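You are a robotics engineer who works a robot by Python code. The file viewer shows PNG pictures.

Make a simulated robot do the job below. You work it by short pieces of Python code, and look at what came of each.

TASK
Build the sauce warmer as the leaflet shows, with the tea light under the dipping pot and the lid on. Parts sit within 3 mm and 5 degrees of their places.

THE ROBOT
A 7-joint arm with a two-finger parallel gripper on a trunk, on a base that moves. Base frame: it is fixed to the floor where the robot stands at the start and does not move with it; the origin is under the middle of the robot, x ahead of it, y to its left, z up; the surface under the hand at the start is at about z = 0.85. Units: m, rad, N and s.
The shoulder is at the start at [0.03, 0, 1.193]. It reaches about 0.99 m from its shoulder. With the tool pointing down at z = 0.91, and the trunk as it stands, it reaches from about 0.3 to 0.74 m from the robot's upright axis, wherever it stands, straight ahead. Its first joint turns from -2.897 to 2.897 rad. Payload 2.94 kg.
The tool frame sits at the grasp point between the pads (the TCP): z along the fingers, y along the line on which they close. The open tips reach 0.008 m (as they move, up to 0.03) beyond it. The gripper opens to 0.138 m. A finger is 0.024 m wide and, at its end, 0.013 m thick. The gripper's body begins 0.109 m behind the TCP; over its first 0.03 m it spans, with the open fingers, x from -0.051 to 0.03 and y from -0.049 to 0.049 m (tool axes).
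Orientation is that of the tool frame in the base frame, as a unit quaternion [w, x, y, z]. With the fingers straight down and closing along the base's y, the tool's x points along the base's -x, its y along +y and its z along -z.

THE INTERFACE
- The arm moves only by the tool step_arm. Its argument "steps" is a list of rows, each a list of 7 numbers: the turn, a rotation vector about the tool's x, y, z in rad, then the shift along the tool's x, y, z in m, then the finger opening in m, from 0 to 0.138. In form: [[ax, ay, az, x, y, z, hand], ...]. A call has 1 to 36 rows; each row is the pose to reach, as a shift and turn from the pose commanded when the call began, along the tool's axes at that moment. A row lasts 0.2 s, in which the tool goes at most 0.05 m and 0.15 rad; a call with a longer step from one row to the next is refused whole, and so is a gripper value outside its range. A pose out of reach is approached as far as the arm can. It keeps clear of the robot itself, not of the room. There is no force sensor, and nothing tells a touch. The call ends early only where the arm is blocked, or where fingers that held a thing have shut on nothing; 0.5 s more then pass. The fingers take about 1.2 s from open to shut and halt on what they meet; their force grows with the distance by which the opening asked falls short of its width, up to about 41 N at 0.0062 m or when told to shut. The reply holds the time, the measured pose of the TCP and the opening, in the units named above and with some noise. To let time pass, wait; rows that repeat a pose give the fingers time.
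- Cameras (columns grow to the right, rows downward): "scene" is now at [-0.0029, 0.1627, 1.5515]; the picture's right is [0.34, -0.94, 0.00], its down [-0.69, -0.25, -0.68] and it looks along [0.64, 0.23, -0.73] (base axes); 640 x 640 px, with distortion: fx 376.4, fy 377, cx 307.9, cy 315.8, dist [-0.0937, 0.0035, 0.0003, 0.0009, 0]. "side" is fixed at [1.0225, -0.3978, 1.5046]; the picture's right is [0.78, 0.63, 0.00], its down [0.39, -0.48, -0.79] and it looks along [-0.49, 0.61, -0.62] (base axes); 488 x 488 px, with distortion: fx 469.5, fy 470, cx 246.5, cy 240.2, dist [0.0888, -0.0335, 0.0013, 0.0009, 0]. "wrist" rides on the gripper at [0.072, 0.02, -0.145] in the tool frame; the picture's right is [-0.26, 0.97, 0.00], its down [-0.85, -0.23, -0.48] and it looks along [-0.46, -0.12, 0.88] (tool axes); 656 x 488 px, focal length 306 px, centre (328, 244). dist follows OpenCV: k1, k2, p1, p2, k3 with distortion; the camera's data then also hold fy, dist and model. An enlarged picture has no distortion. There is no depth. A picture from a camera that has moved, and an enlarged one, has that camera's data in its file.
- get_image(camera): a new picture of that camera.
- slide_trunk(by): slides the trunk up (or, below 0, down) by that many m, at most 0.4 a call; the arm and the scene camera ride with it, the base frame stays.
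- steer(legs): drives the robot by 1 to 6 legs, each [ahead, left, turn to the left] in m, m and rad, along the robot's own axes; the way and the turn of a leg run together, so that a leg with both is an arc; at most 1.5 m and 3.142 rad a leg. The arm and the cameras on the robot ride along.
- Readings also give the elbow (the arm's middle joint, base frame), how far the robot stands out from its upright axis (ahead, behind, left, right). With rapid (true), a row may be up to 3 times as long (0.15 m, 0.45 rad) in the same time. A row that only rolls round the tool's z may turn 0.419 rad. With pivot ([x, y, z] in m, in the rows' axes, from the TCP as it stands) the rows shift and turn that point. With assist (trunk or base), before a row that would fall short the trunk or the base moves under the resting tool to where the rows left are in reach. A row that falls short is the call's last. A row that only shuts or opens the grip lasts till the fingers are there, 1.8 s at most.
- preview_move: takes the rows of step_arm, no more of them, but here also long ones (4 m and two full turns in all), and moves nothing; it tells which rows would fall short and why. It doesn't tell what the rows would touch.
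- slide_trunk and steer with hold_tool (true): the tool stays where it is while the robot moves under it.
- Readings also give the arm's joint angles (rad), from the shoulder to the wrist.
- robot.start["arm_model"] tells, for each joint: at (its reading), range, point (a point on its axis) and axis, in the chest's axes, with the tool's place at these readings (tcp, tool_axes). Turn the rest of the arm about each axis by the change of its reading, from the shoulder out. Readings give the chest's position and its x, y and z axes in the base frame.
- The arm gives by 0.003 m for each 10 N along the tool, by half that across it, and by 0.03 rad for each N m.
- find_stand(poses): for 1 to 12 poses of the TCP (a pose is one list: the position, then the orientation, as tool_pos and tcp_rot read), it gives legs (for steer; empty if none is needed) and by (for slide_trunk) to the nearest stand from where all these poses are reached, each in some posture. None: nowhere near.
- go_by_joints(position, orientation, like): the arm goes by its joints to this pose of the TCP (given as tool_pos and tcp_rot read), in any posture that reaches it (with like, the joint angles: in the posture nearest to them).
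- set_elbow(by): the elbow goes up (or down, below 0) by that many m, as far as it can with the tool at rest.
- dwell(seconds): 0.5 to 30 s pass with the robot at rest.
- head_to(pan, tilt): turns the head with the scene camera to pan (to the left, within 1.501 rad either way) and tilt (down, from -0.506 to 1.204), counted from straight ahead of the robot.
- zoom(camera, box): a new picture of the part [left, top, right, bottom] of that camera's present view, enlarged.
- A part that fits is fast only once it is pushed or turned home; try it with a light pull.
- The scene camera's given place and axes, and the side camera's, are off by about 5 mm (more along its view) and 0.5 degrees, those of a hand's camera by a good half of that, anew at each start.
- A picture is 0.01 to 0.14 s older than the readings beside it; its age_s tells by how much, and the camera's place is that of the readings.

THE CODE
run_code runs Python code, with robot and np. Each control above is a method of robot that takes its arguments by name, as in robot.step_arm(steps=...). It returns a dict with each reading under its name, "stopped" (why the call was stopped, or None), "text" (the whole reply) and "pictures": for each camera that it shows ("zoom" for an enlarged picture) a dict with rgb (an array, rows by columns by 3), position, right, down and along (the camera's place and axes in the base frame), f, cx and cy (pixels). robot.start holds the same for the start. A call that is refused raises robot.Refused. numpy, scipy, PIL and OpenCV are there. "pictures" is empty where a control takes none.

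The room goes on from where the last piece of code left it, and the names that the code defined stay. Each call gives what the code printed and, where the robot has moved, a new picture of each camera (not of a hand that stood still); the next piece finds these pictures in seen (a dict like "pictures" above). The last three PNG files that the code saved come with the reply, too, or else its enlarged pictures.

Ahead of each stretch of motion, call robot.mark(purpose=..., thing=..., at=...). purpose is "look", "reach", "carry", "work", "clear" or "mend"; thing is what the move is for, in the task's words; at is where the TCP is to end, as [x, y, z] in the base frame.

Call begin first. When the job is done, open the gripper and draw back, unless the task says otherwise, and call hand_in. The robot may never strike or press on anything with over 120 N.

Request:
begin()

```text
The code runs in /workdir/runs/start0.
time_s: 0.0
tool_pos: [0.3918, -0.0664, 1.1929]
tcp_rot: [0.0, 0.0, 1.0, 0.0]
opening: 0.1379
joint angles: [-0.63, -0.023, -0.799, 1.939, -0.017, 1.22, -0.162]
elbow: [0.0576, -0.0114, 1.5544]
trunk travel left (down, up): [-0.413, 0.04]
robot x, y, heading: [-0.0027, -0.0015, -0.002]
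stands out: [0.444, 0.283, 0.283, 0.283]
chest position: [0.0006, -0.0013, 1.1924]
chest axes: [[1.0, 0.0, 0.0], [0.0, 1.0, 0.0], [0.0, 0.0, 1.0]]
head pan, tilt: [0.346, 0.822]
at 0 s; pictures: scene, wrist, side
```

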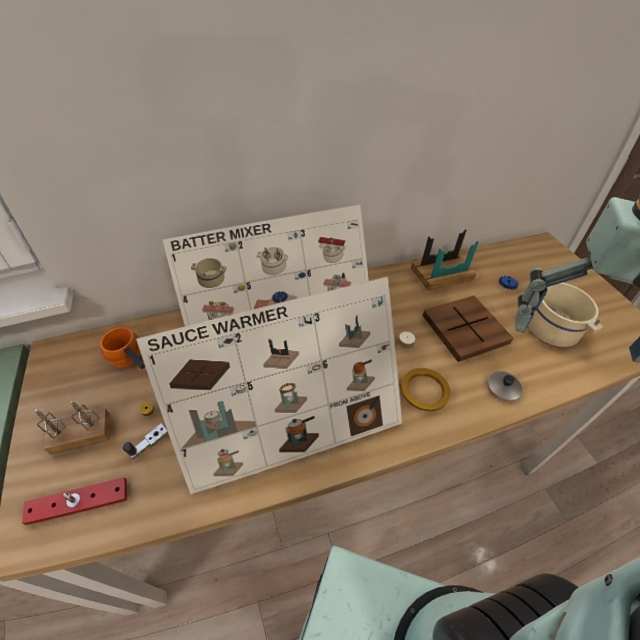

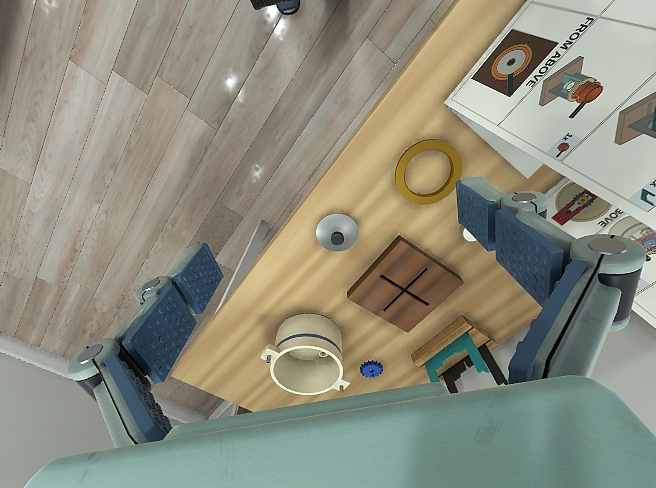

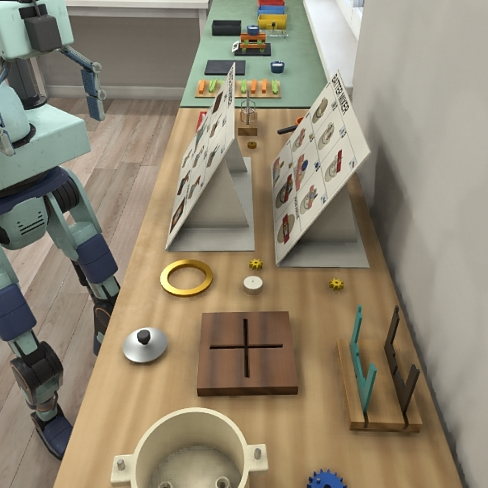

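```python
from PIL import Image
import cv2, json
print(robot.start.keys())
for k,v in robot.start.items():
    if k not in('pictures',): print(k, v)
def save(p,name):
    Image.fromarray(p['rgb']).save(name)
r=robot.zoom(camera='scene',box=[130,270,410,500]); z=r['pictures']['zoom']; save(z,'a.png'); print({k:v for k,v in z.items() if k!='rgb'}, z['rgb'].shape)
r=robot.zoom(camera='scene',box=[140,320,280,460]); save(r['pictures']['zoom'],'b.png')
r=robot.zoom(camera='scene',box=[265,290,405,430]); save(r['pictures']['zoom'],'c.png')
```

```text
dict_keys(['stopped', 'text', 'time_s', 'tool_pos', 'tcp_rot', 'opening', 'joint angles', 'elbow', 'trunk travel left (down, up)', 'robot x, y, heading', 'stands out', 'chest position', 'chest axes', 'head pan, tilt', 'pictures', 'arm_model'])
stopped None
text time_s: 0.0
tool_pos: [0.3918, -0.0664, 1.1929]
tcp_rot: [0.0, 0.0, 1.0, 0.0]
opening: 0.1379
joint angles: [-0.63, -0.023, -0.799, 1.939, -0.017, 1.22, -0.162]
elbow: [0.0576, -0.0114, 1.5544]
trunk travel left (down, up): [-0.413, 0.04]
robot x, y, heading: [-0.0027, -0.0015, -0.002]
stands out: [0.444, 0.283, 0.283, 0.283]
chest position: [0.0006, -0.0013, 1.1924]
chest axes: [[1.0, 0.0, 0.0], [0.0, 1.0, 0.0], [0.0, 0.0, 1.0]]
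head pan, tilt: [0.346, 0.822]
time_s 0.0
tool_pos [0.3918, -0.0664, 1.1929]
tcp_rot [0.0, 0.0, 1.0, 0.0]
opening 0.1379
joint angles [-0.63, -0.023, -0.799, 1.939, -0.017, 1.22, -0.162]
elbow [0.0576, -0.0114, 1.5544]
trunk travel left (down, up) [-0.413, 0.04]
robot x, y, heading [-0.0027, -0.0015, -0.002]
stands out [0.444, 0.283, 0.283, 0.283]
chest position [0.0006, -0.0013, 1.1924]
chest axes [[1.0, 0.0, 0.0], [0.0, 1.0, 0.0], [0.0, 0.0, 1.0]]
head pan, tilt [0.346, 0.822]
arm_model {'at': [-0.63006, -0.02339, -0.79919, 1.93906, -0.0178, 1.21911, -0.16301], 'range': [[-2.86234, 2.86234], [-1.46608, 2.05949], [-2.56563, 2.56563], [0.03491, 2.56563], [-2.86234, 2.86234], [-2.00713, 2.00713], [-3.00197, 3.00197]], 'point': [[0.03, 0.0, -0.14], [0.03, 0.0, 0.0], [0.028, -0.0015, 0.108], [0.0569, -0.0107, 0.3605], [0.1722, -0.0303, 0.354], [0.3926, -0.0665, 0.2719], [0.3926, -0.0665, 0.2019]], 'axis': [[0.0, 0.0, -1.0], [-0.5892, 0.808, 0.0], [-0.0189, -0.0138, 0.9997], [0.1682, 0.9856, 0.0168], [0.9263, -0.1522, -0.3446], [0.1622, 0.9868, 0.0001], [-0.0002, 0.0001, -1.0]], 'slides': [False, False, False, False, False, False, False], 'tcp': [0.3926, -0.0665, -0.0001], 'tool_axes': [[-1.0, 0.0, 0.0002], [0.0, 1.0, 0.0001], [-0.0002, 0.0001, -1.0]]}
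{'position': array([-0.0029,  0.1627,  1.5515]), 'right': array([ 0.3382, -0.9411,  0.    ]), 'down': array([-0.6892, -0.2477, -0.6809]), 'along': array([ 0.6408,  0.2303, -0.7324]), 'f': 824.8, 'cx': 409.5, 'cy': 159.8, 'age_s': 0.018} (640, 640, 3)
at 0 s; pictures: a.png, b.png, c.png
```

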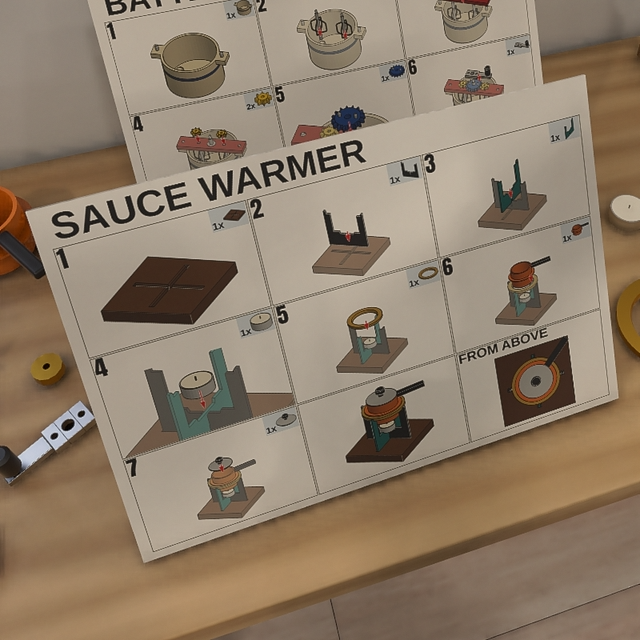

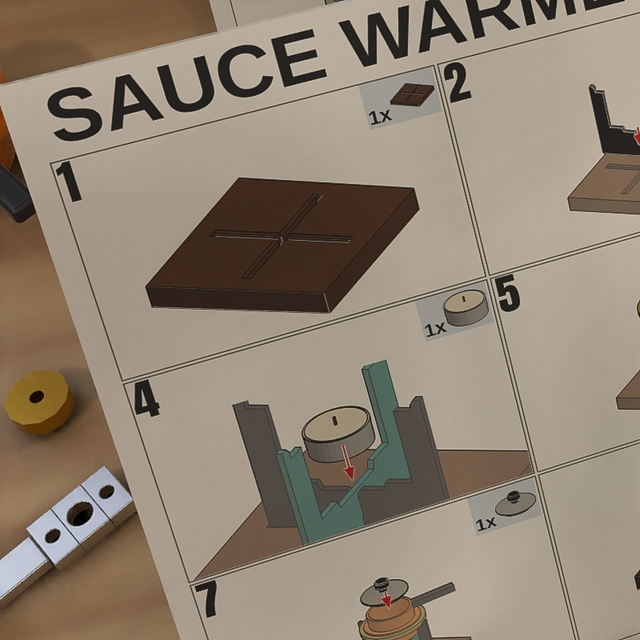

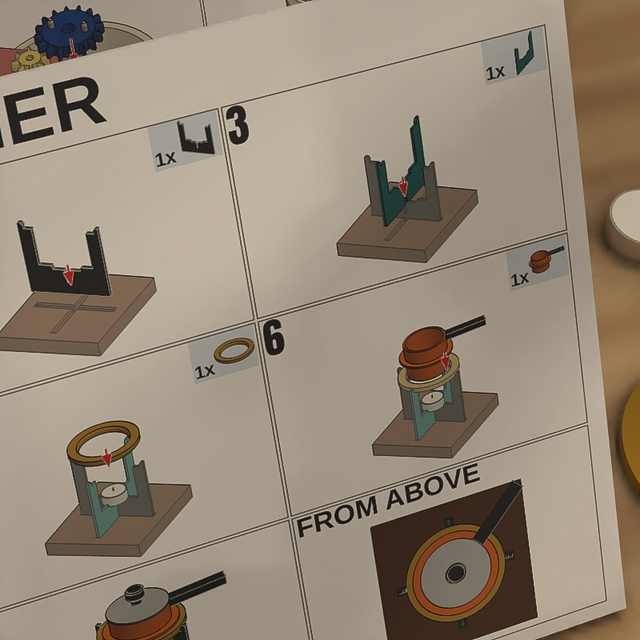

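```python
def Z(cam,box,name=None):
    p=robot.zoom(camera=cam,box=[int(round(b)) for b in box])['pictures']['zoom']
    if name: save(p,name)
    return p
ims=[Z('scene',b)['rgb'] for b in ([250,320,314,384],[325,300,389,364],[180,390,250,460],[260,368,320,428])]
Image.fromarray(np.vstack([np.hstack(ims[:2]),np.hstack(ims[2:])])).save('a.png')
ims=[Z('scene',b)['rgb'] for b in ([330,345,390,405],[200,432,260,492],[268,402,328,462],[335,385,395,445])]
Image.fromarray(np.vstack([np.hstack(ims[:2]),np.hstack(ims[2:])])).save('b.png')
```

```text
at 0 s; pictures: a.png, b.png
```

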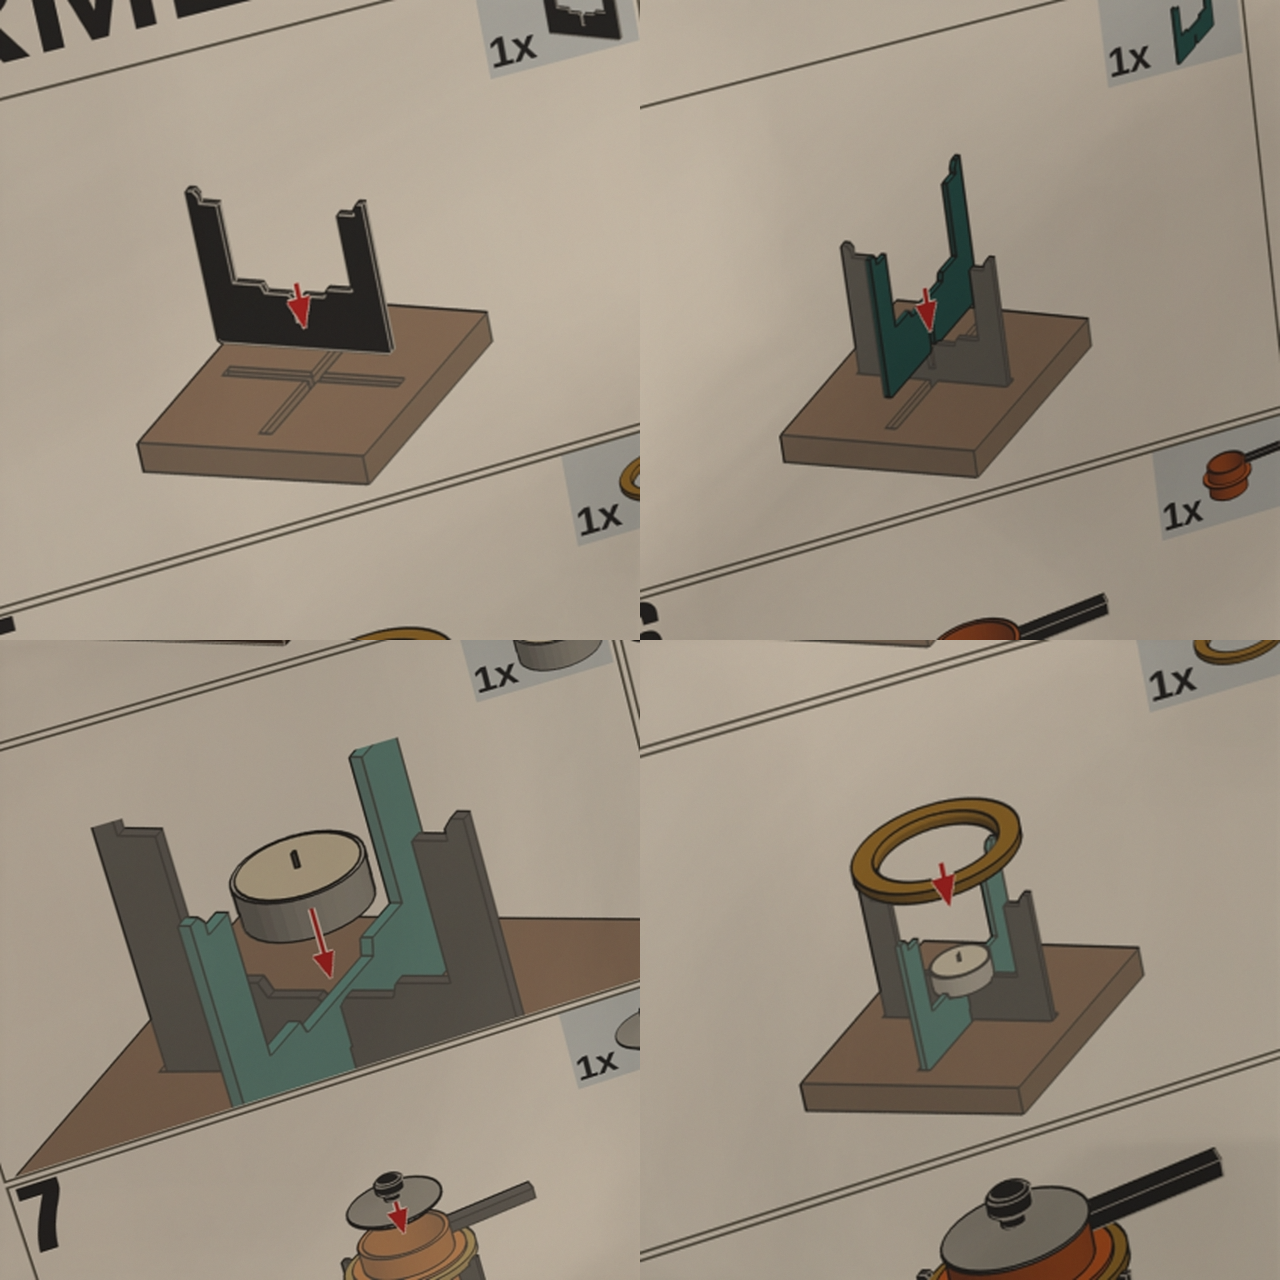

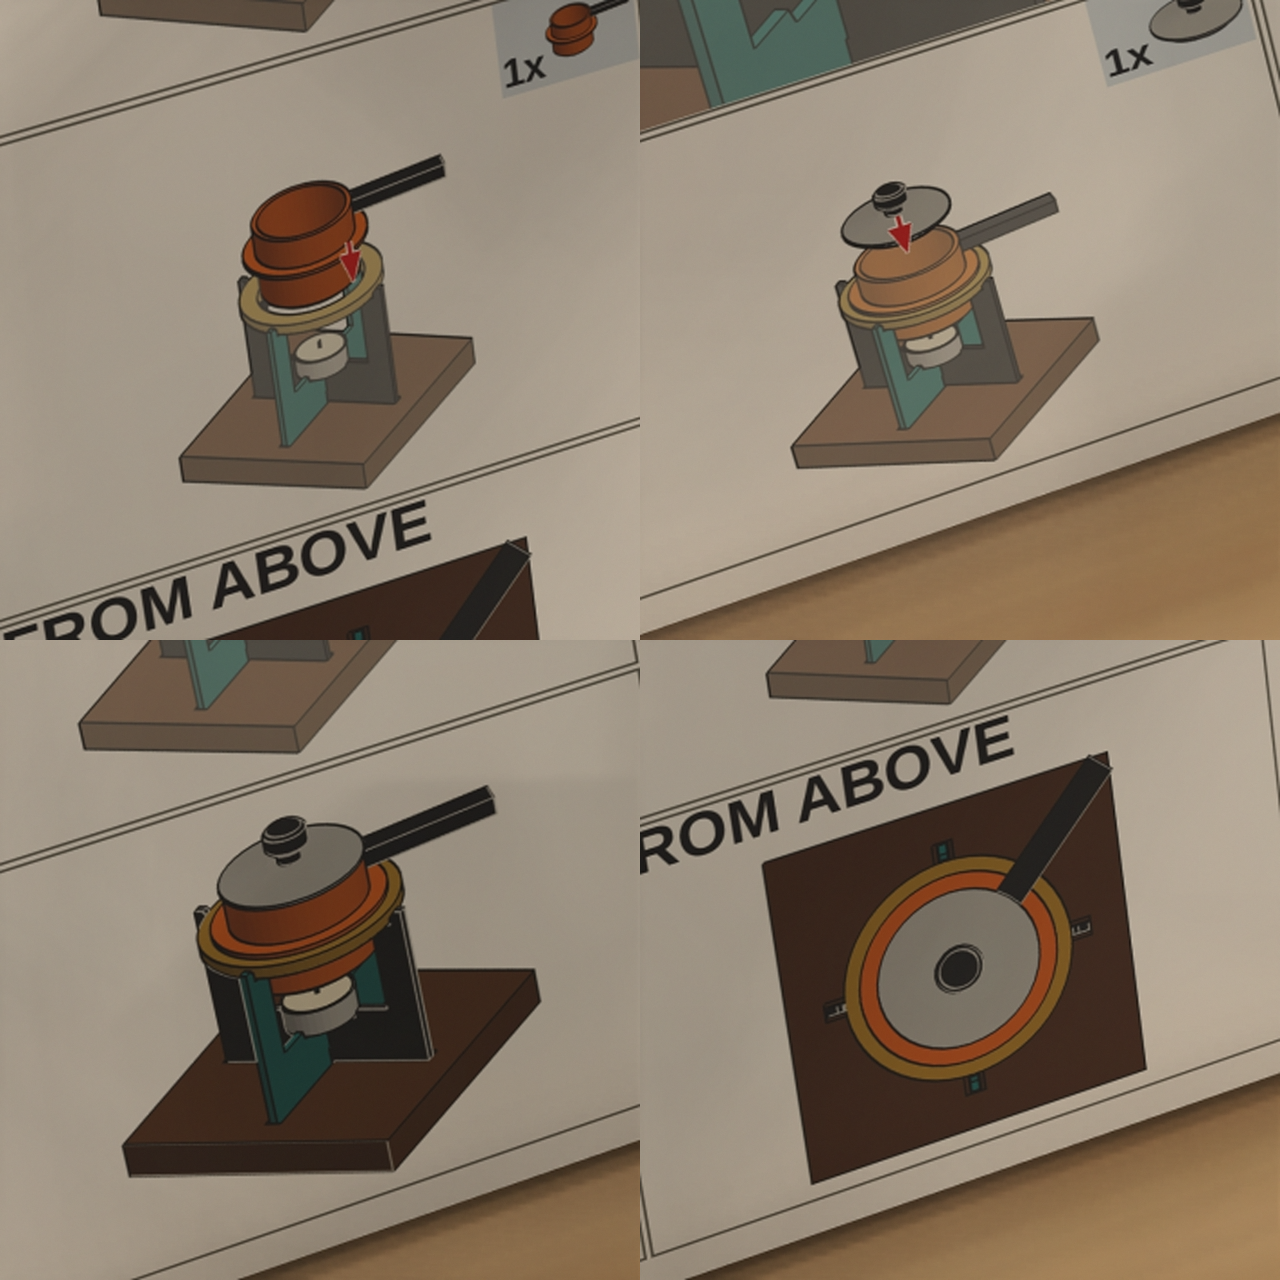

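```python
S1=Z('scene',[405,215,490,300]); S2=Z('scene',[415,280,520,385]); S3=Z('scene',[385,320,485,420]); S4=Z('scene',[85,305,165,385])
def grid(ps,name,n=2):
    ims=[p['rgb'] if isinstance(p,dict) else p for p in ps]
    H=max(i.shape[0] for i in ims); W=max(i.shape[1] for i in ims)
    rows=(len(ims)+n-1)//n
    out=np.zeros((rows*H,n*W,3),np.uint8)
    for k,i in enumerate(ims):
        out[(k//n)*H:(k//n)*H+i.shape[0],(k%n)*W:(k%n)*W+i.shape[1]]=i
    Image.fromarray(out).save(name)
grid([S1,S2,S3,S4],'a.png')
D1=Z('side',[315,295,455,435]); D2=Z('side',[185,290,310,415]); D3=Z('side',[150,230,280,360]); D4=Z('side',[105,305,185,385])
grid([D1,D2,D3,D4],'b.png')
print(D1['rgb'].shape)
for k,p in robot.start['pictures'].items(): print(k,{a:b for a,b in p.items() if a!='rgb'})
```

```text
(488, 488, 3)
scene {'position': array([-0.0029,  0.1627,  1.5515]), 'right': array([ 0.3382, -0.9411,  0.    ]), 'down': array([-0.6892, -0.2477, -0.6809]), 'along': array([ 0.6408,  0.2303, -0.7324]), 'f': 376.4, 'cx': 307.9, 'cy': 315.8, 'fy': 377.0, 'dist': array([-0.0937,  0.0035,  0.0003,  0.0009,  0.    ]), 'model': 'radial', 'age_s': 0.018}
wrist {'position': array([ 0.3198, -0.0464,  1.339 ]), 'right': array([2.624e-01, 9.650e-01, 3.000e-04]), 'down': array([ 0.8485, -0.2309,  0.4762]), 'along': array([ 0.4595, -0.1247, -0.8794]), 'f': 305.7, 'cx': 328.0, 'cy': 244.0, 'age_s': 0.022}
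side {'position': array([ 1.0225, -0.3978,  1.5046]), 'right': array([0.7785, 0.6276, 0.    ]), 'down': array([ 0.3879, -0.4812, -0.7861]), 'along': array([-0.4934,  0.612 , -0.618 ]), 'f': 469.5, 'cx': 246.5, 'cy': 240.2, 'fy': 470.0, 'dist': array([ 0.0888, -0.0335,  0.0013,  0.0009,  0.    ]), 'model': 'radial', 'age_s': 0.041}
at 0 s; pictures: a.png, b.png
```

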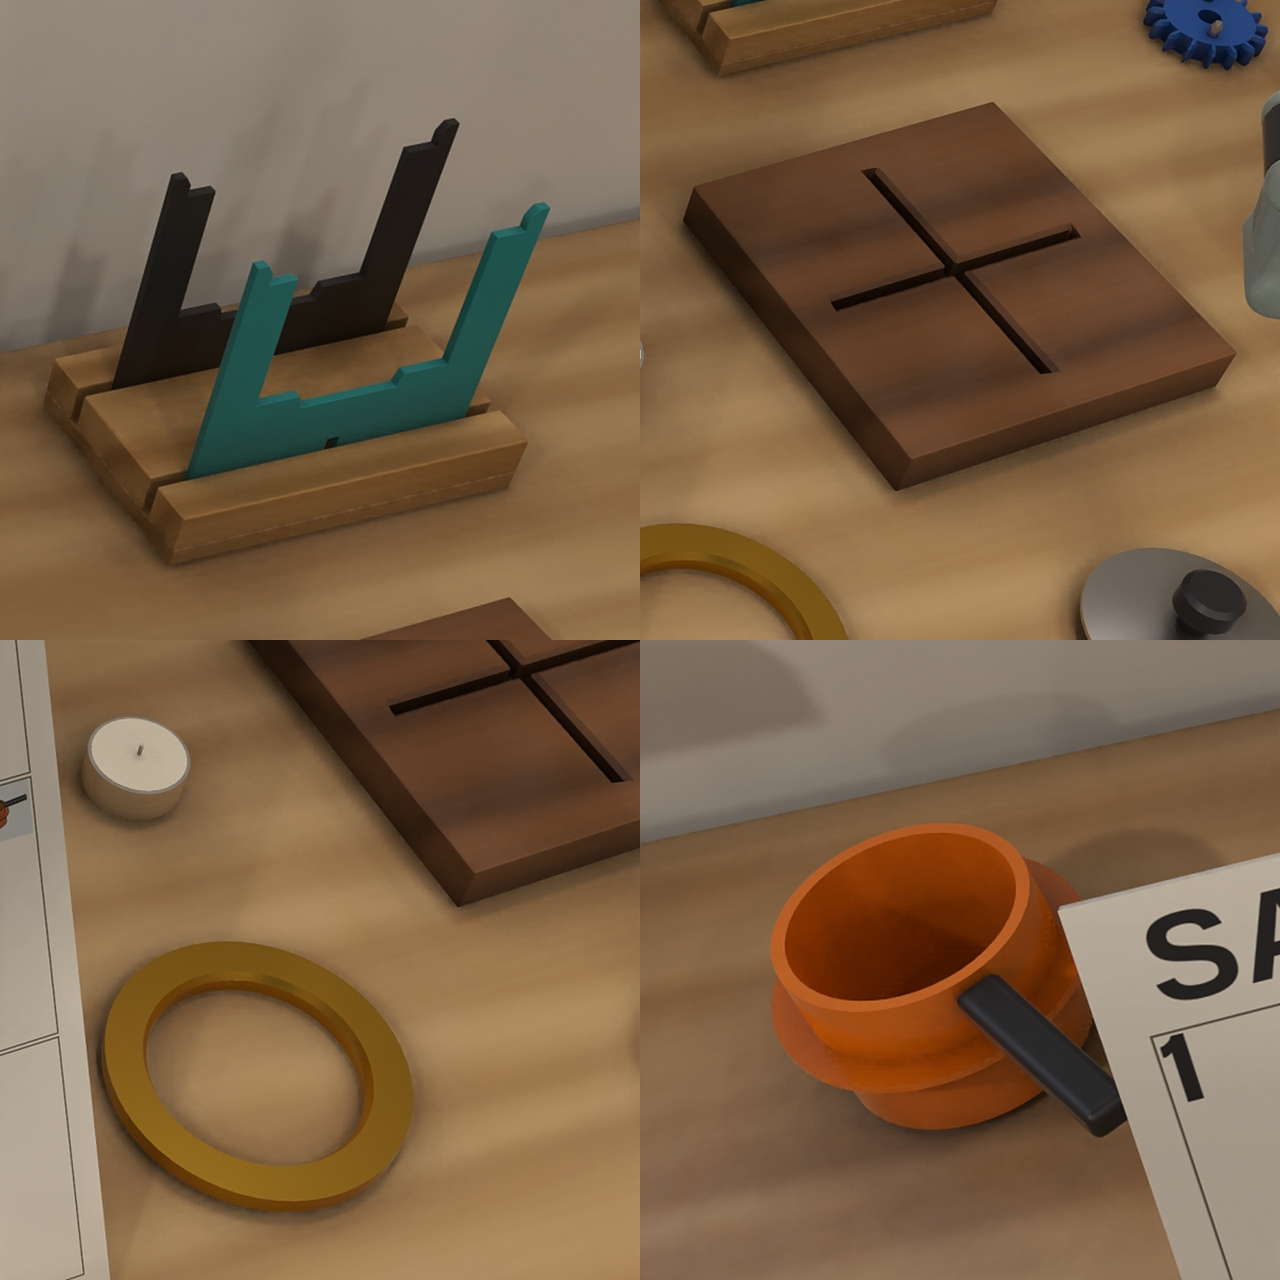

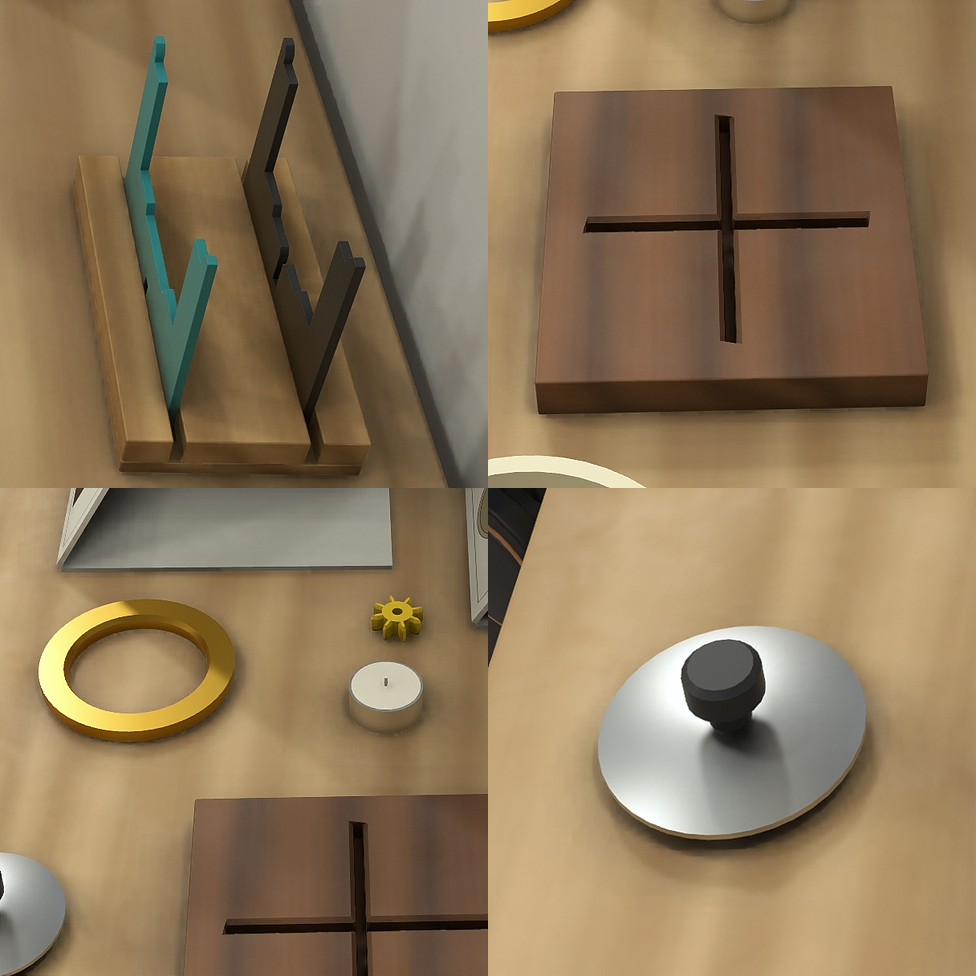

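```python
W1=Z('wrist',[335,225,475,340]); W2=Z('wrist',[405,305,520,400]); W3=Z('wrist',[385,130,480,215]); W4=Z('wrist',[305,205,370,260])
grid([W1,W2,W3,W4],'a.png')
for p in (W1,W2,W3,W4,S1,S2,D1,D2): print(p['rgb'].shape,p['f'],p['cx'],p['cy'])
```

```text
(488, 656, 3) 1297.1 1.3 80.6
(488, 656, 3) 1570.2 -362.9 -313.3
(488, 656, 3) 1755.0 -272.0 654.5
(488, 656, 3) 2712.2 243.7 346.0
(640, 640, 3) 2680.2 -695.5 745.6
(640, 640, 3) 2161.1 -619.2 221.0
(488, 488, 3) 1665.0 -238.6 -190.5
(488, 488, 3) 1839.0 240.1 -190.9
at 0 s; pictures: a.png
```

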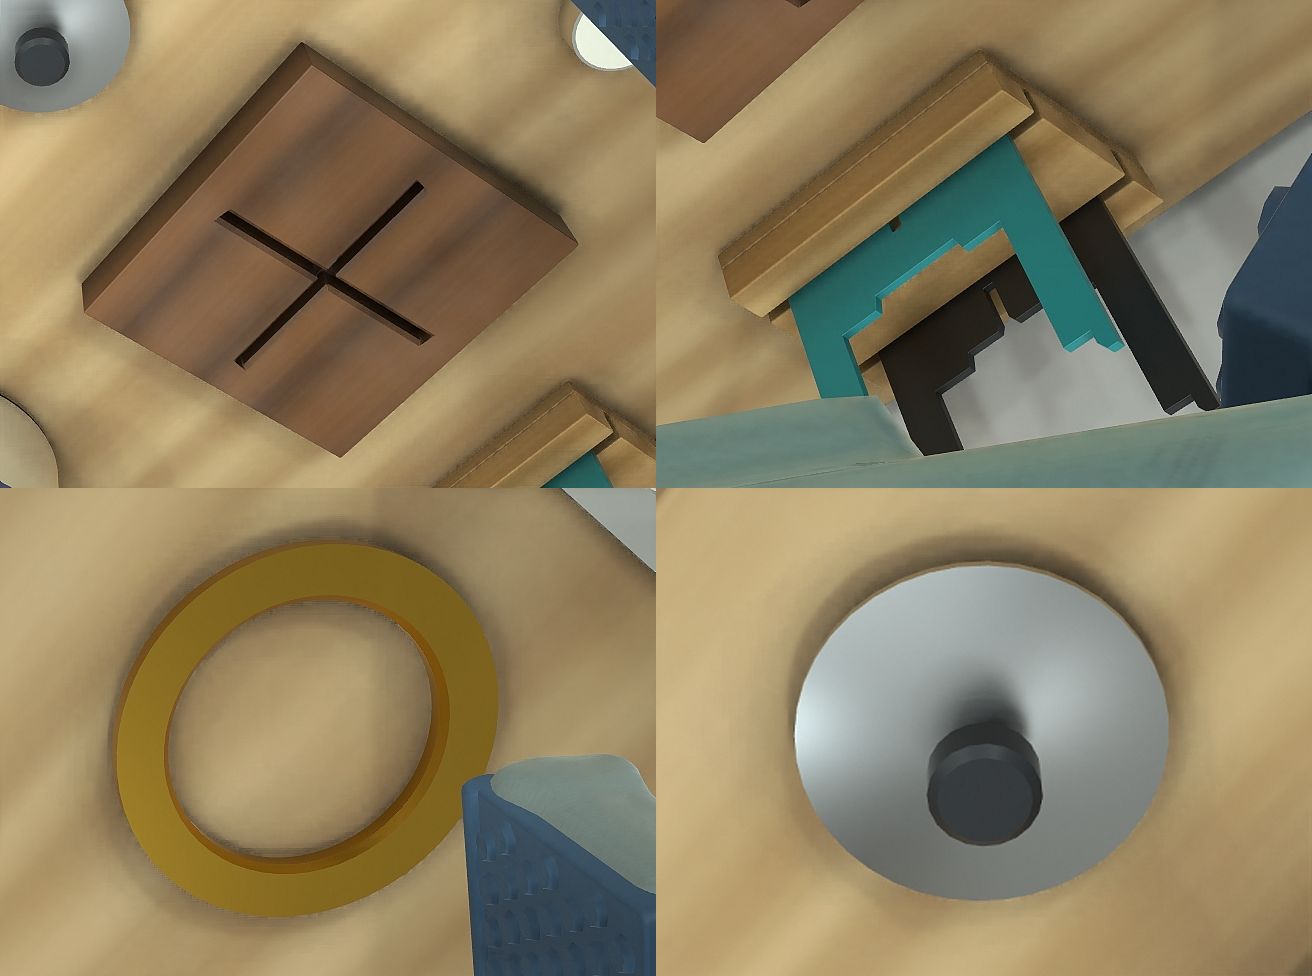

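```python
from scipy.spatial.transform import Rotation as Rot
from scipy.optimize import least_squares
np.set_printoptions(precision=4,suppress=True,linewidth=160)
def ray(p,uv):
    d=p['right']*(uv[0]-p['cx'])/p['f']+p['down']*(uv[1]-p['cy'])/p.get('fy',p['f'])+p['along']
    return np.array(p['position']),d/np.linalg.norm(d)
def proj(p,X):
    X=np.atleast_2d(X)-p['position']; z=X@p['along']; x=X@p['right']/z; y=X@p['down']/z
    if 'dist' in p:
        k1,k2,p1,p2,k3=p['dist']; r2=x*x+y*y; s=1+k1*r2+k2*r2**2+k3*r2**3
        x,y=x*s+2*p1*x*y+p2*(r2+2*x*x), y*s+p1*(r2+2*y*y)+2*p2*x*y
    return np.c_[p['cx']+p['f']*x,p['cy']+p.get('fy',p['f'])*y]
def tri(*obs):
    A=np.zeros((3,3));b=np.zeros(3);rs=[]
    for p,uv in obs:
        o,d=ray(p,uv);M=np.eye(3)-np.outer(d,d);A+=M;b+=M@o;rs.append((o,M))
    X=np.linalg.solve(A,b)
    return X,np.array([np.linalg.norm(M@(X-o)) for o,M in rs])*1000
def onz(p,uv,z):
    o,d=ray(p,uv);return o+d*(z-o[2])/d[2]
base_obs={'FL':[(S2,(270,460)),(D2,(67,92)),(W1,(311,66))],'BL':[(S2,(54,187)),(D2,(404,86)),(W1,(578,243))],'BR':[(S2,(353,102)),(D2,(439,374)),(W1,(341,457))],'FR':[(S2,(596,353)),(D2,(47,382)),(W1,(85,313))],
'FLb':[(S2,(256,490)),(W1,(302,42))],'BLb':[(S2,(43,220)),(W1,(563,216))],'FRb':[(S2,(576,385)),(D2,(50,414)),(W1,(82,284))]}
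B={}
for k,o in base_obs.items():
    B[k],e=tri(*o);print(k,B[k],e)
for a,b in (('FL','BL'),('BL','BR'),('BR','FR'),('FR','FL')):
    d=B[b]-B[a];print(a,b,np.linalg.norm(d),np.degrees(np.arctan2(d[1],d[0])))
print('teal tipL',tri((S1,(260,263)),(D1,(159,39)),(W2,(462,349))))
print('teal tipR',tri((S1,(542,205)),(D1,(211,259))))
print('black tipL',tri((S1,(178,175)),(D1,(288,39))))
print('black tipR',tri((S1,(452,120)),(D1,(360,260))))
print('wick',tri((S3,(139,115)),(D3,(386,198))))
print('knob',tri((S2,(573,594)),(D4,(234,177)),(W4,(329,312))))
print('ring',tri((S3,(259,431)),(D3,(137,178)),(W3,(307,241))))
```

```text
FL [0.589  0.0098 0.8737] [2.1637 1.3824 0.8039]
BL [0.7085 0.1096 0.8739] [2.3683 2.4528 1.2131]
BR [ 0.8083 -0.0092  0.8733] [3.1546 2.4249 1.7925]
FR [ 0.689  -0.1092  0.8732] [3.3006 1.6974 1.9051]
FLb [0.5841 0.0096 0.8599] [1.2665 1.2665]
BLb [0.7002 0.1082 0.8611] [0.6227 0.6227]
FRb [ 0.6891 -0.1095  0.852 ] [3.3381 1.6428 2.1111]
FL BL 0.15567587752345247 39.8945566245665
BL BR 0.15522835439176172 -49.99088530289653
BR FR 0.15561045435633425 -140.03607925469072
FR FL 0.15541663420579 130.03310966607413
teal tipL (array([0.8363, 0.1072, 0.974 ]), array([1.9738, 2.5158, 1.4337]))
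teal tipR (array([0.9077, 0.0149, 0.9747]), array([2.7687, 2.7687]))
black tipL (array([0.8808, 0.1411, 0.9754]), array([2.4768, 2.4768]))
black tipR (array([0.9522, 0.0492, 0.9753]), array([3.1218, 3.1218]))
wick (array([0.6086, 0.1335, 0.8689]), array([1.6522, 1.6522]))
knob (array([ 0.5529, -0.0946,  0.8862]), array([2.6608, 1.1597, 1.5249]))
ring (array([0.4876, 0.0713, 0.8594]), array([2.7358, 1.1616, 2.2741]))
at 0 s; pictures: none, as the robot has not moved
```

```python
SF=Z('scene',[0,0,640,640],'a.png'); DF=Z('side',[0,0,488,488],'b.png')
print(SF['f'],SF['cx'],SF['cy'])
def undist(p,uv):
    K=np.array([[p['f'],0,p['cx']],[0,p['fy'],p['cy']],[0,0,1]])
    q=cv2.undistortPoints(np.array([[uv]],float),K,np.array(p['dist']),P=K)[0,0];return q
sc=robot.start['pictures']['scene']; sd=robot.start['pictures']['side']; wr=robot.start['pictures']['wrist']
th=np.radians(39.0); V=np.array([np.cos(th),np.sin(th),0]); U=np.array([-np.sin(th),np.cos(th),0])
def vu(X): return np.array([X@V,X@U,X[2]])
for uv in [(55,487),(118,296),(178,110)]:
    X=onz(sd,undist(sd,uv),0.853);print('edge',X,vu(X))
for uv in [(457,487),(410,345)]:
    X=onz(sd,undist(sd,uv),0.853);print('back',X,vu(X))
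for n,a,b in [('leaf1 TR',(388,278),(234,134)),('leaf1 TL',(136,339),(234,62)),('leaf2 TR',(360,205),(371,152)),('leaf2 TL',(163,239),(337,68)),('leaf1 BR',(402,424),(166,246))]:
    X,e=tri((sc,undist(sc,a)),(sd,undist(sd,b)));print(n,X,vu(X),e)
D5=Z('side',[265,100,325,160],'c.png')
print('pot',onz(S4,(260,277),0.915),vu(onz(S4,(260,277),0.915)))
# teal outline on its plane
a=np.array([0.8363,0.1072,0.974]);b=np.array([0.9077,0.0149,0.9747]); c=(a+b)/2; l=(b-a);l[2]=0;l/=np.linalg.norm(l); n=np.cross([0,0,1],l); print(np.degrees(np.arctan2(n[1],n[0])))
def onplane(p,uv,c,n):
    o,d=ray(p,uv);return o+d*((c-o)@n)/(d@n)
for uv in [(190,477),(260,267),(271,267),(273,282),(297,279),(260,405),(300,397),(302,408),(398,386),(405,374),(449,364),(498,236),(525,230),(540,210),(549,209),(466,416),(330,440),(339,438)]:
    X=onplane(S1,uv,c-0.0025*n,n);print(uv,round((X-c)@l*1000,1),round(X[2],4))
```

```text
303.0 305.7 314.9
edge [ 0.6356 -0.3216  0.853 ] [ 0.2916 -0.65    0.853 ]
edge [ 0.4179 -0.045   0.853 ] [ 0.2965 -0.2979  0.853 ]
edge [-0.1339  0.6621  0.853 ] [0.3126 0.5989 0.853 ]
back [1.0482 0.0123 0.853 ] [ 0.8224 -0.6501  0.853 ]
back [0.9061 0.197  0.853 ] [ 0.8281 -0.4171  0.853 ]
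leaf1 TR [0.5057 0.2011 1.1245] [ 0.5196 -0.162   1.1245] [4.7691 4.7691]
leaf1 TL [0.2399 0.524  1.1219] [0.5162 0.2562 1.1219] [1.0471 1.0471]
leaf2 TR [0.7283 0.305  1.1195] [ 0.7579 -0.2213  1.1195] [2.3867 2.3867]
leaf2 TL [0.4686 0.6343 1.124 ] [0.7633 0.1981 1.124 ] [0.3135 0.3135]
leaf1 BR [0.3876 0.1068 0.8648] [ 0.3684 -0.1609  0.8648] [3.7552 3.7552]
pot [0.3405 0.7415 0.915 ] [0.7312 0.362  0.915 ]
37.72426229391701
(190, 477) -58.6 0.8748
(260, 267) -57.4 0.9729
(271, 267) -52.7 0.9718
(273, 282) -49.6 0.9645
(297, 279) -39.5 0.9635
(260, 405) -37.1 0.9047
(300, 397) -19.8 0.9041
(302, 408) -17.1 0.898
(398, 386) 24.7 0.8981
(405, 374) 25.9 0.9036
(449, 364) 45.2 0.9036
(498, 236) 44.3 0.9632
(525, 230) 55.8 0.9633
(540, 210) 59.0 0.9714
(549, 209) 63.0 0.9709
(466, 416) 64.0 0.8731
(330, 440) 1.7 0.8773
(339, 438) 5.7 0.8772
at 0 s; pictures: a.png, b.png, c.png
```

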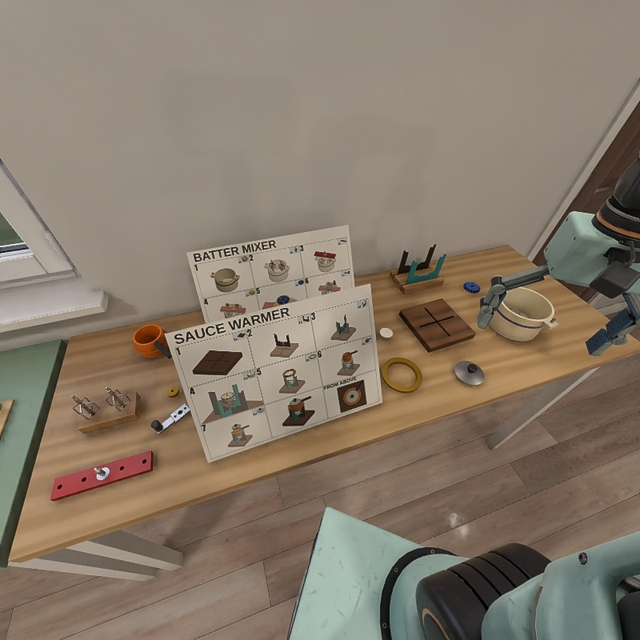

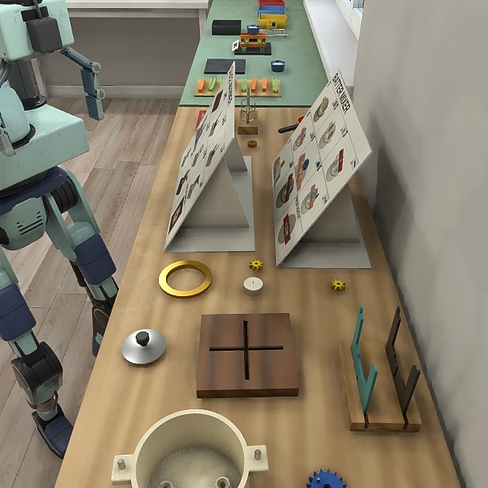

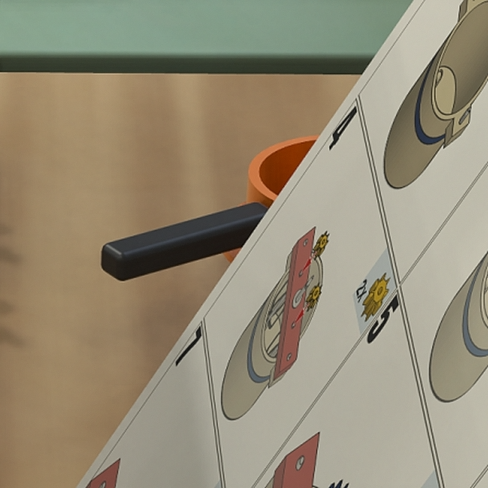

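```python
th=np.radians(38.0); V=np.array([np.cos(th),np.sin(th),0]); U=np.array([-np.sin(th),np.cos(th),0])
A1=Z('side',[0,0,250,250]);A2=Z('side',[0,220,250,470]);A3=Z('wrist',[150,0,450,220]);A4=Z('scene',[240,400,640,640])
grid([A1,A2,A3,A4],'a.png')
print('box corner',tri((sc,undist(sc,(333,546))),(sd,undist(sd,(85,119)))))
for uv in [(65,458),(35,430),(97,350)]:
    print('foot',onz(sd,undist(sd,uv),0.0))
for uv in [(528,473),(165,603),(135,612)]:
    X=onz(sc,undist(sc,uv),0.0);print('leg',X,vu(X))
def Rdown(yaw):
    # yaw 0: start orientation
    return Rot.from_euler('z',yaw)*Rot.from_quat([0,1,0,0])
def q_of(R):
    q=R.as_quat();return [q[3],q[0],q[1],q[2]]
def R_of(q): return Rot.from_quat([q[1],q[2],q[3],q[0]])
for yaw in (38-90,38+90):
    poses=[[0.9165,0.095,0.895]+q_of(Rdown(np.radians(yaw))),[0.9165,0.095,1.0]+q_of(Rdown(np.radians(yaw))),[0.699,0,0.9]+q_of(Rdown(np.radians(yaw)))]
    print(robot.find_stand(poses=poses))
```

```text
box corner (array([0.0947, 0.1666, 1.052 ]), array([0.3498, 0.3498]))
foot [ 0.0758 -0.1522  0.    ]
foot [-0.086  -0.1583  0.    ]
foot [-0.1991  0.1739  0.    ]
leg [ 0.8188 -0.5261  0.    ] [ 0.3213 -0.9187  0.    ]
leg [-0.0839  0.6588  0.    ] [0.3394 0.5708 0.    ]
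leg [-0.1506  0.7416  0.    ] [0.3379 0.6771 0.    ]
{'stopped': None, 'text': 'legs: [[0.375, -0.225, 0.0], [0.0, 0.0, 0.524]]\nby: 0.0', 'legs': [[0.375, -0.225, 0.0], [0.0, 0.0, 0.524]], 'by': 0.0, 'pictures': {}}
{'stopped': None, 'text': 'legs: [[0.375, -0.225, 0.0], [0.0, 0.0, 0.524]]\nby: 0.0', 'legs': [[0.375, -0.225, 0.0], [0.0, 0.0, 0.524]], 'by': 0.0, 'pictures': {}}
at 0 s; pictures: scene, wrist, side, a.png
```

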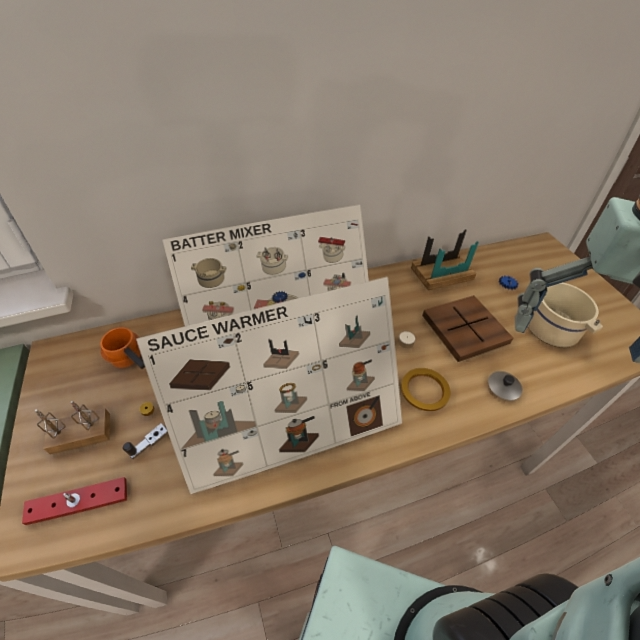

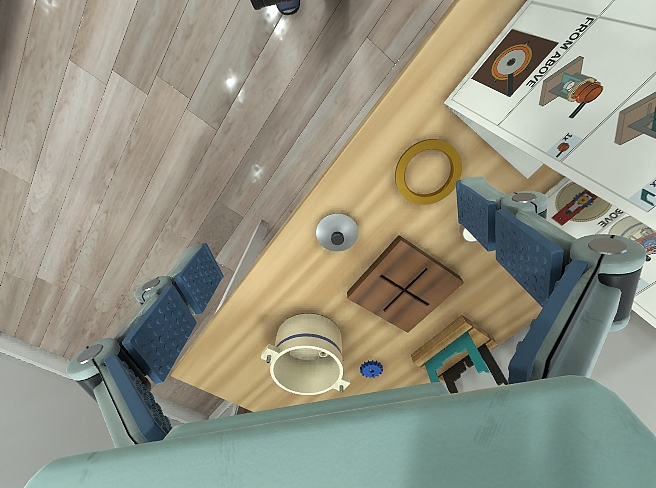

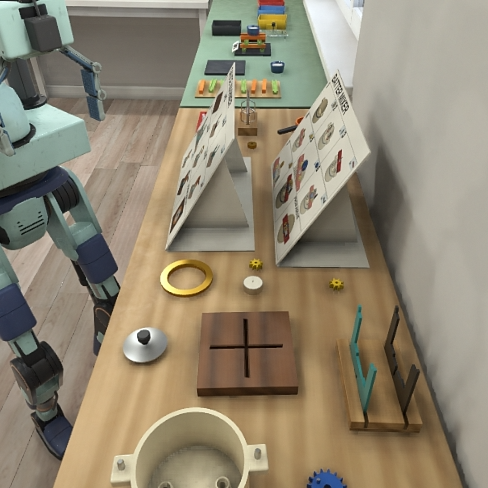

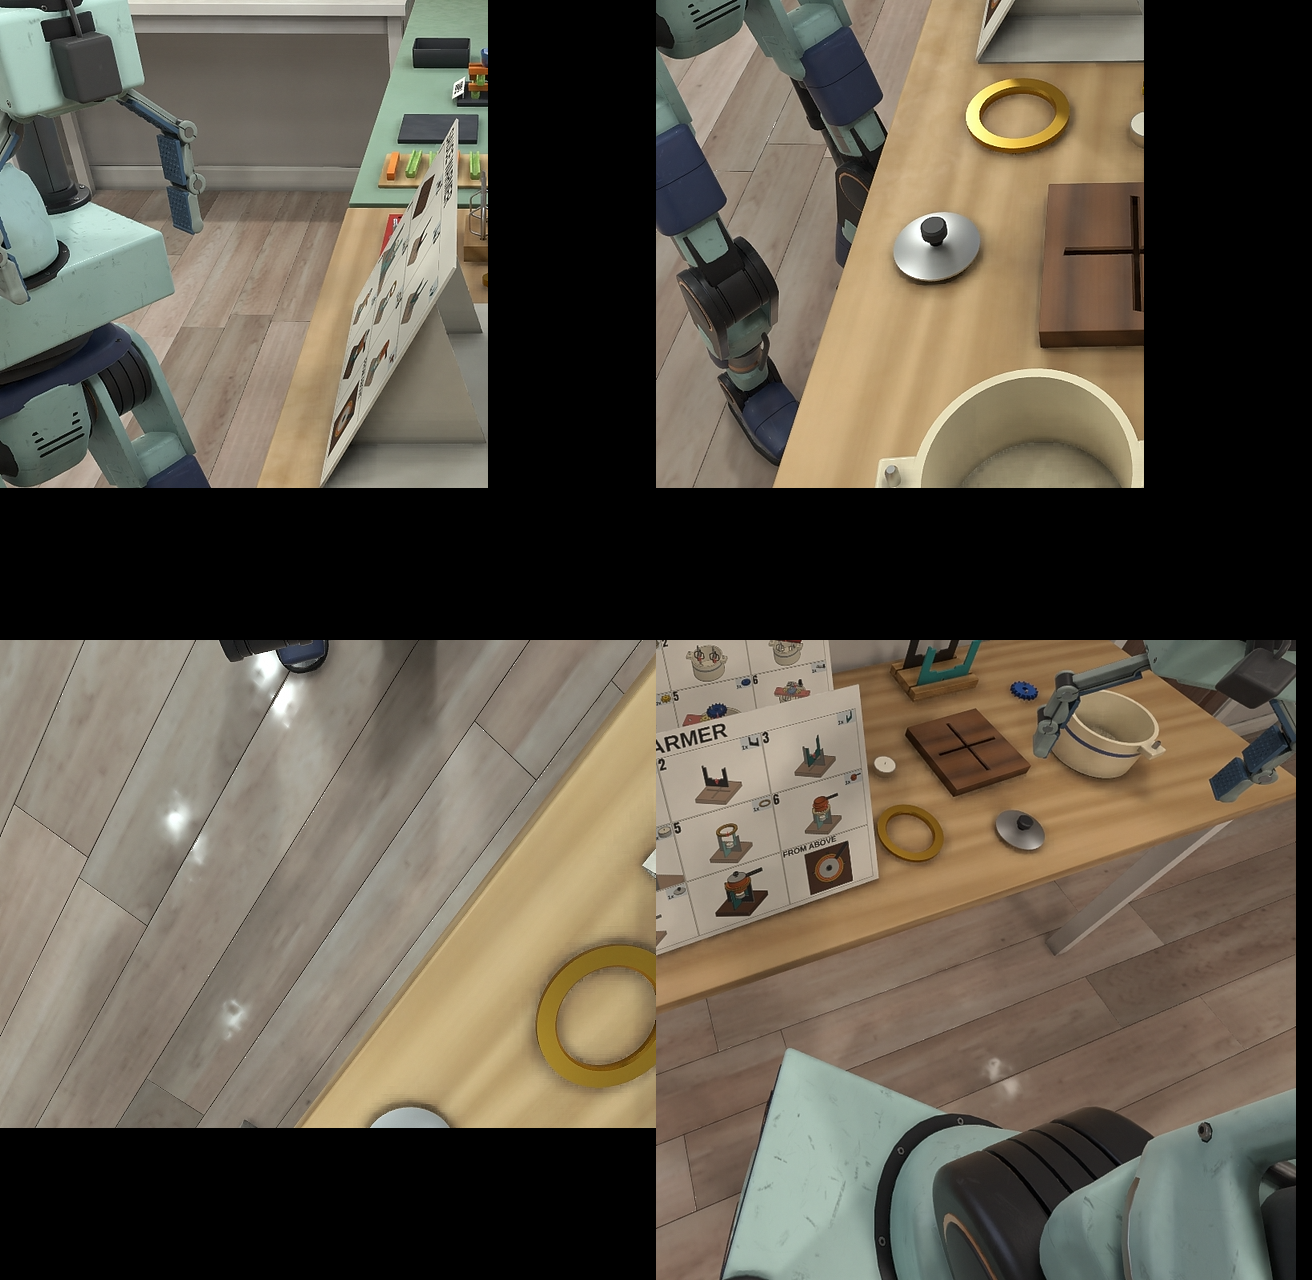

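```python
for i in range(3):
    r=robot.get_image(camera='wrist');print({k:v for k,v in r.items() if k not in('pictures','text')}); p=r['pictures']['wrist'];print(p['position'],p['right'],p['along'])
    p=robot.get_image(camera='scene')['pictures']['scene'];print(p['position'],p['right'],p['along'])
G1=Z('wrist',[440,160,656,400]);G2=Z('wrist',[50,220,266,460]);G3=Z('side',[40,25,140,125]);G4=Z('scene',[505,235,615,345])
grid([G1,G2,G3,G4],'a.png')
```

```text
{'stopped': None, 'taken': ''}
[ 0.3198 -0.0464  1.339 ] [0.2624 0.965  0.0003] [ 0.4595 -0.1247 -0.8794]
[-0.0029  0.1627  1.5515] [ 0.3382 -0.9411  0.    ] [ 0.6408  0.2303 -0.7324]
{'stopped': None, 'taken': ''}
[ 0.3198 -0.0464  1.339 ] [0.2624 0.965  0.0003] [ 0.4595 -0.1247 -0.8794]
[-0.0029  0.1627  1.5515] [ 0.3382 -0.9411  0.    ] [ 0.6408  0.2303 -0.7324]
{'stopped': None, 'taken': ''}
[ 0.3198 -0.0464  1.339 ] [0.2624 0.965  0.0003] [ 0.4595 -0.1247 -0.8794]
[-0.0029  0.1627  1.5515] [ 0.3382 -0.9411  0.    ] [ 0.6408  0.2303 -0.7324]
at 0 s; pictures: a.png
```

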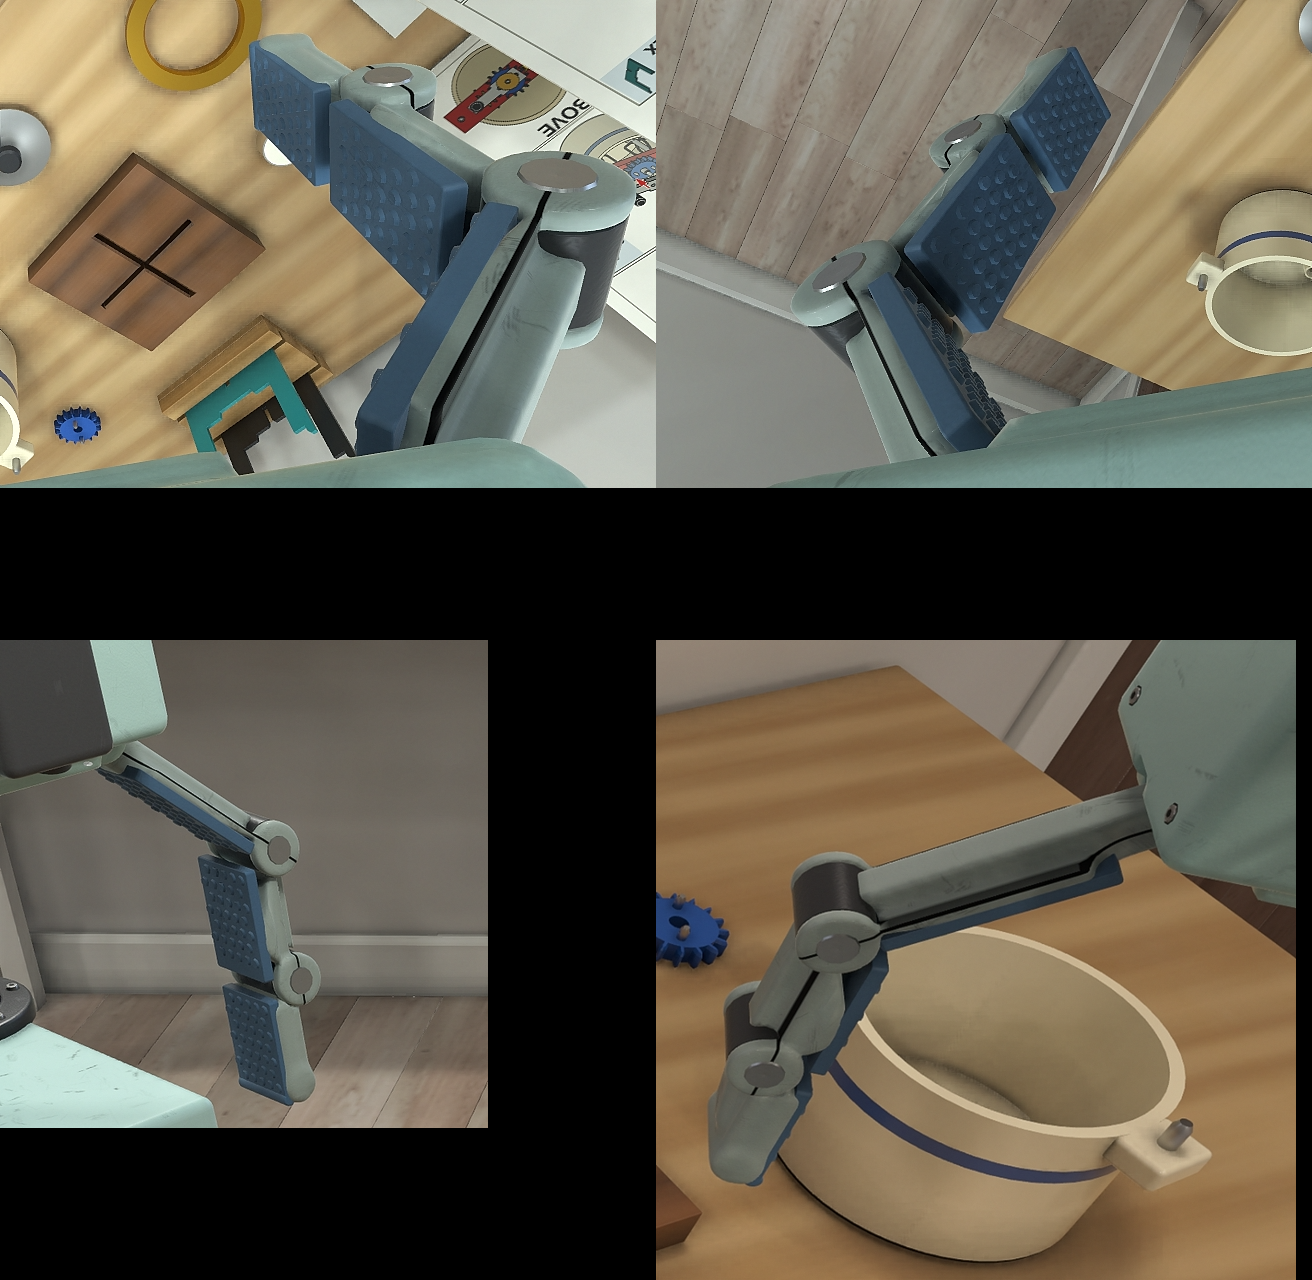

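```python
def P(v,u,z=0): return V*v+U*u+np.array([0,0,z])
def leg_to(cur,xy,head):
    d=np.array(xy[:2])-np.array(cur[:2]);h=cur[2];t=head-h
    d=np.array([[np.cos(h),np.sin(h)],[-np.sin(h),np.cos(h)]])@d
    if abs(t)>1e-4:
        M=np.array([[np.sin(t)/t,-(1-np.cos(t))/t],[(1-np.cos(t))/t,np.sin(t)/t]]);d=np.linalg.solve(M,d)
    return [float(d[0]),float(d[1]),float(t)]
tgt=P(0.09,-0.45); lg=leg_to([0,0,0],tgt,th);print(lg)
at=tgt+Rot.from_euler('z',th).apply([0.392,-0.066,1.193])
robot.mark(purpose='reach',thing='black plate',at=at.tolist())
last=robot.steer(legs=[lg]);print(last['text'])
LOG=[robot.start,last]
```

```text
[0.23590220284444352, -0.40353762878553867, 0.6632251157578453]
time_s: 4.0
tool_pos: [0.6987, -0.1138, 1.1927]
tcp_rot: [-0.001, -0.326, 0.945, 0.001]
opening: 0.1379
joint angles: [-0.63, -0.023, -0.799, 1.939, -0.017, 1.22, -0.164]
elbow: [0.4006, -0.2763, 1.5529]
trunk travel left (down, up): [-0.413, 0.04]
robot x, y, heading: [0.3506, -0.3005, 0.662]
stands out: [0.444, 0.283, 0.283, 0.283]
chest position: [0.3502, -0.3024, 1.194]
chest axes: [[0.7876, 0.6162, -0.0002], [-0.6162, 0.7876, 0.0004], [0.0004, -0.0002, 1.0]]
head pan, tilt: [0.346, 0.822]
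at 4 s; pictures: scene, wrist, side
```

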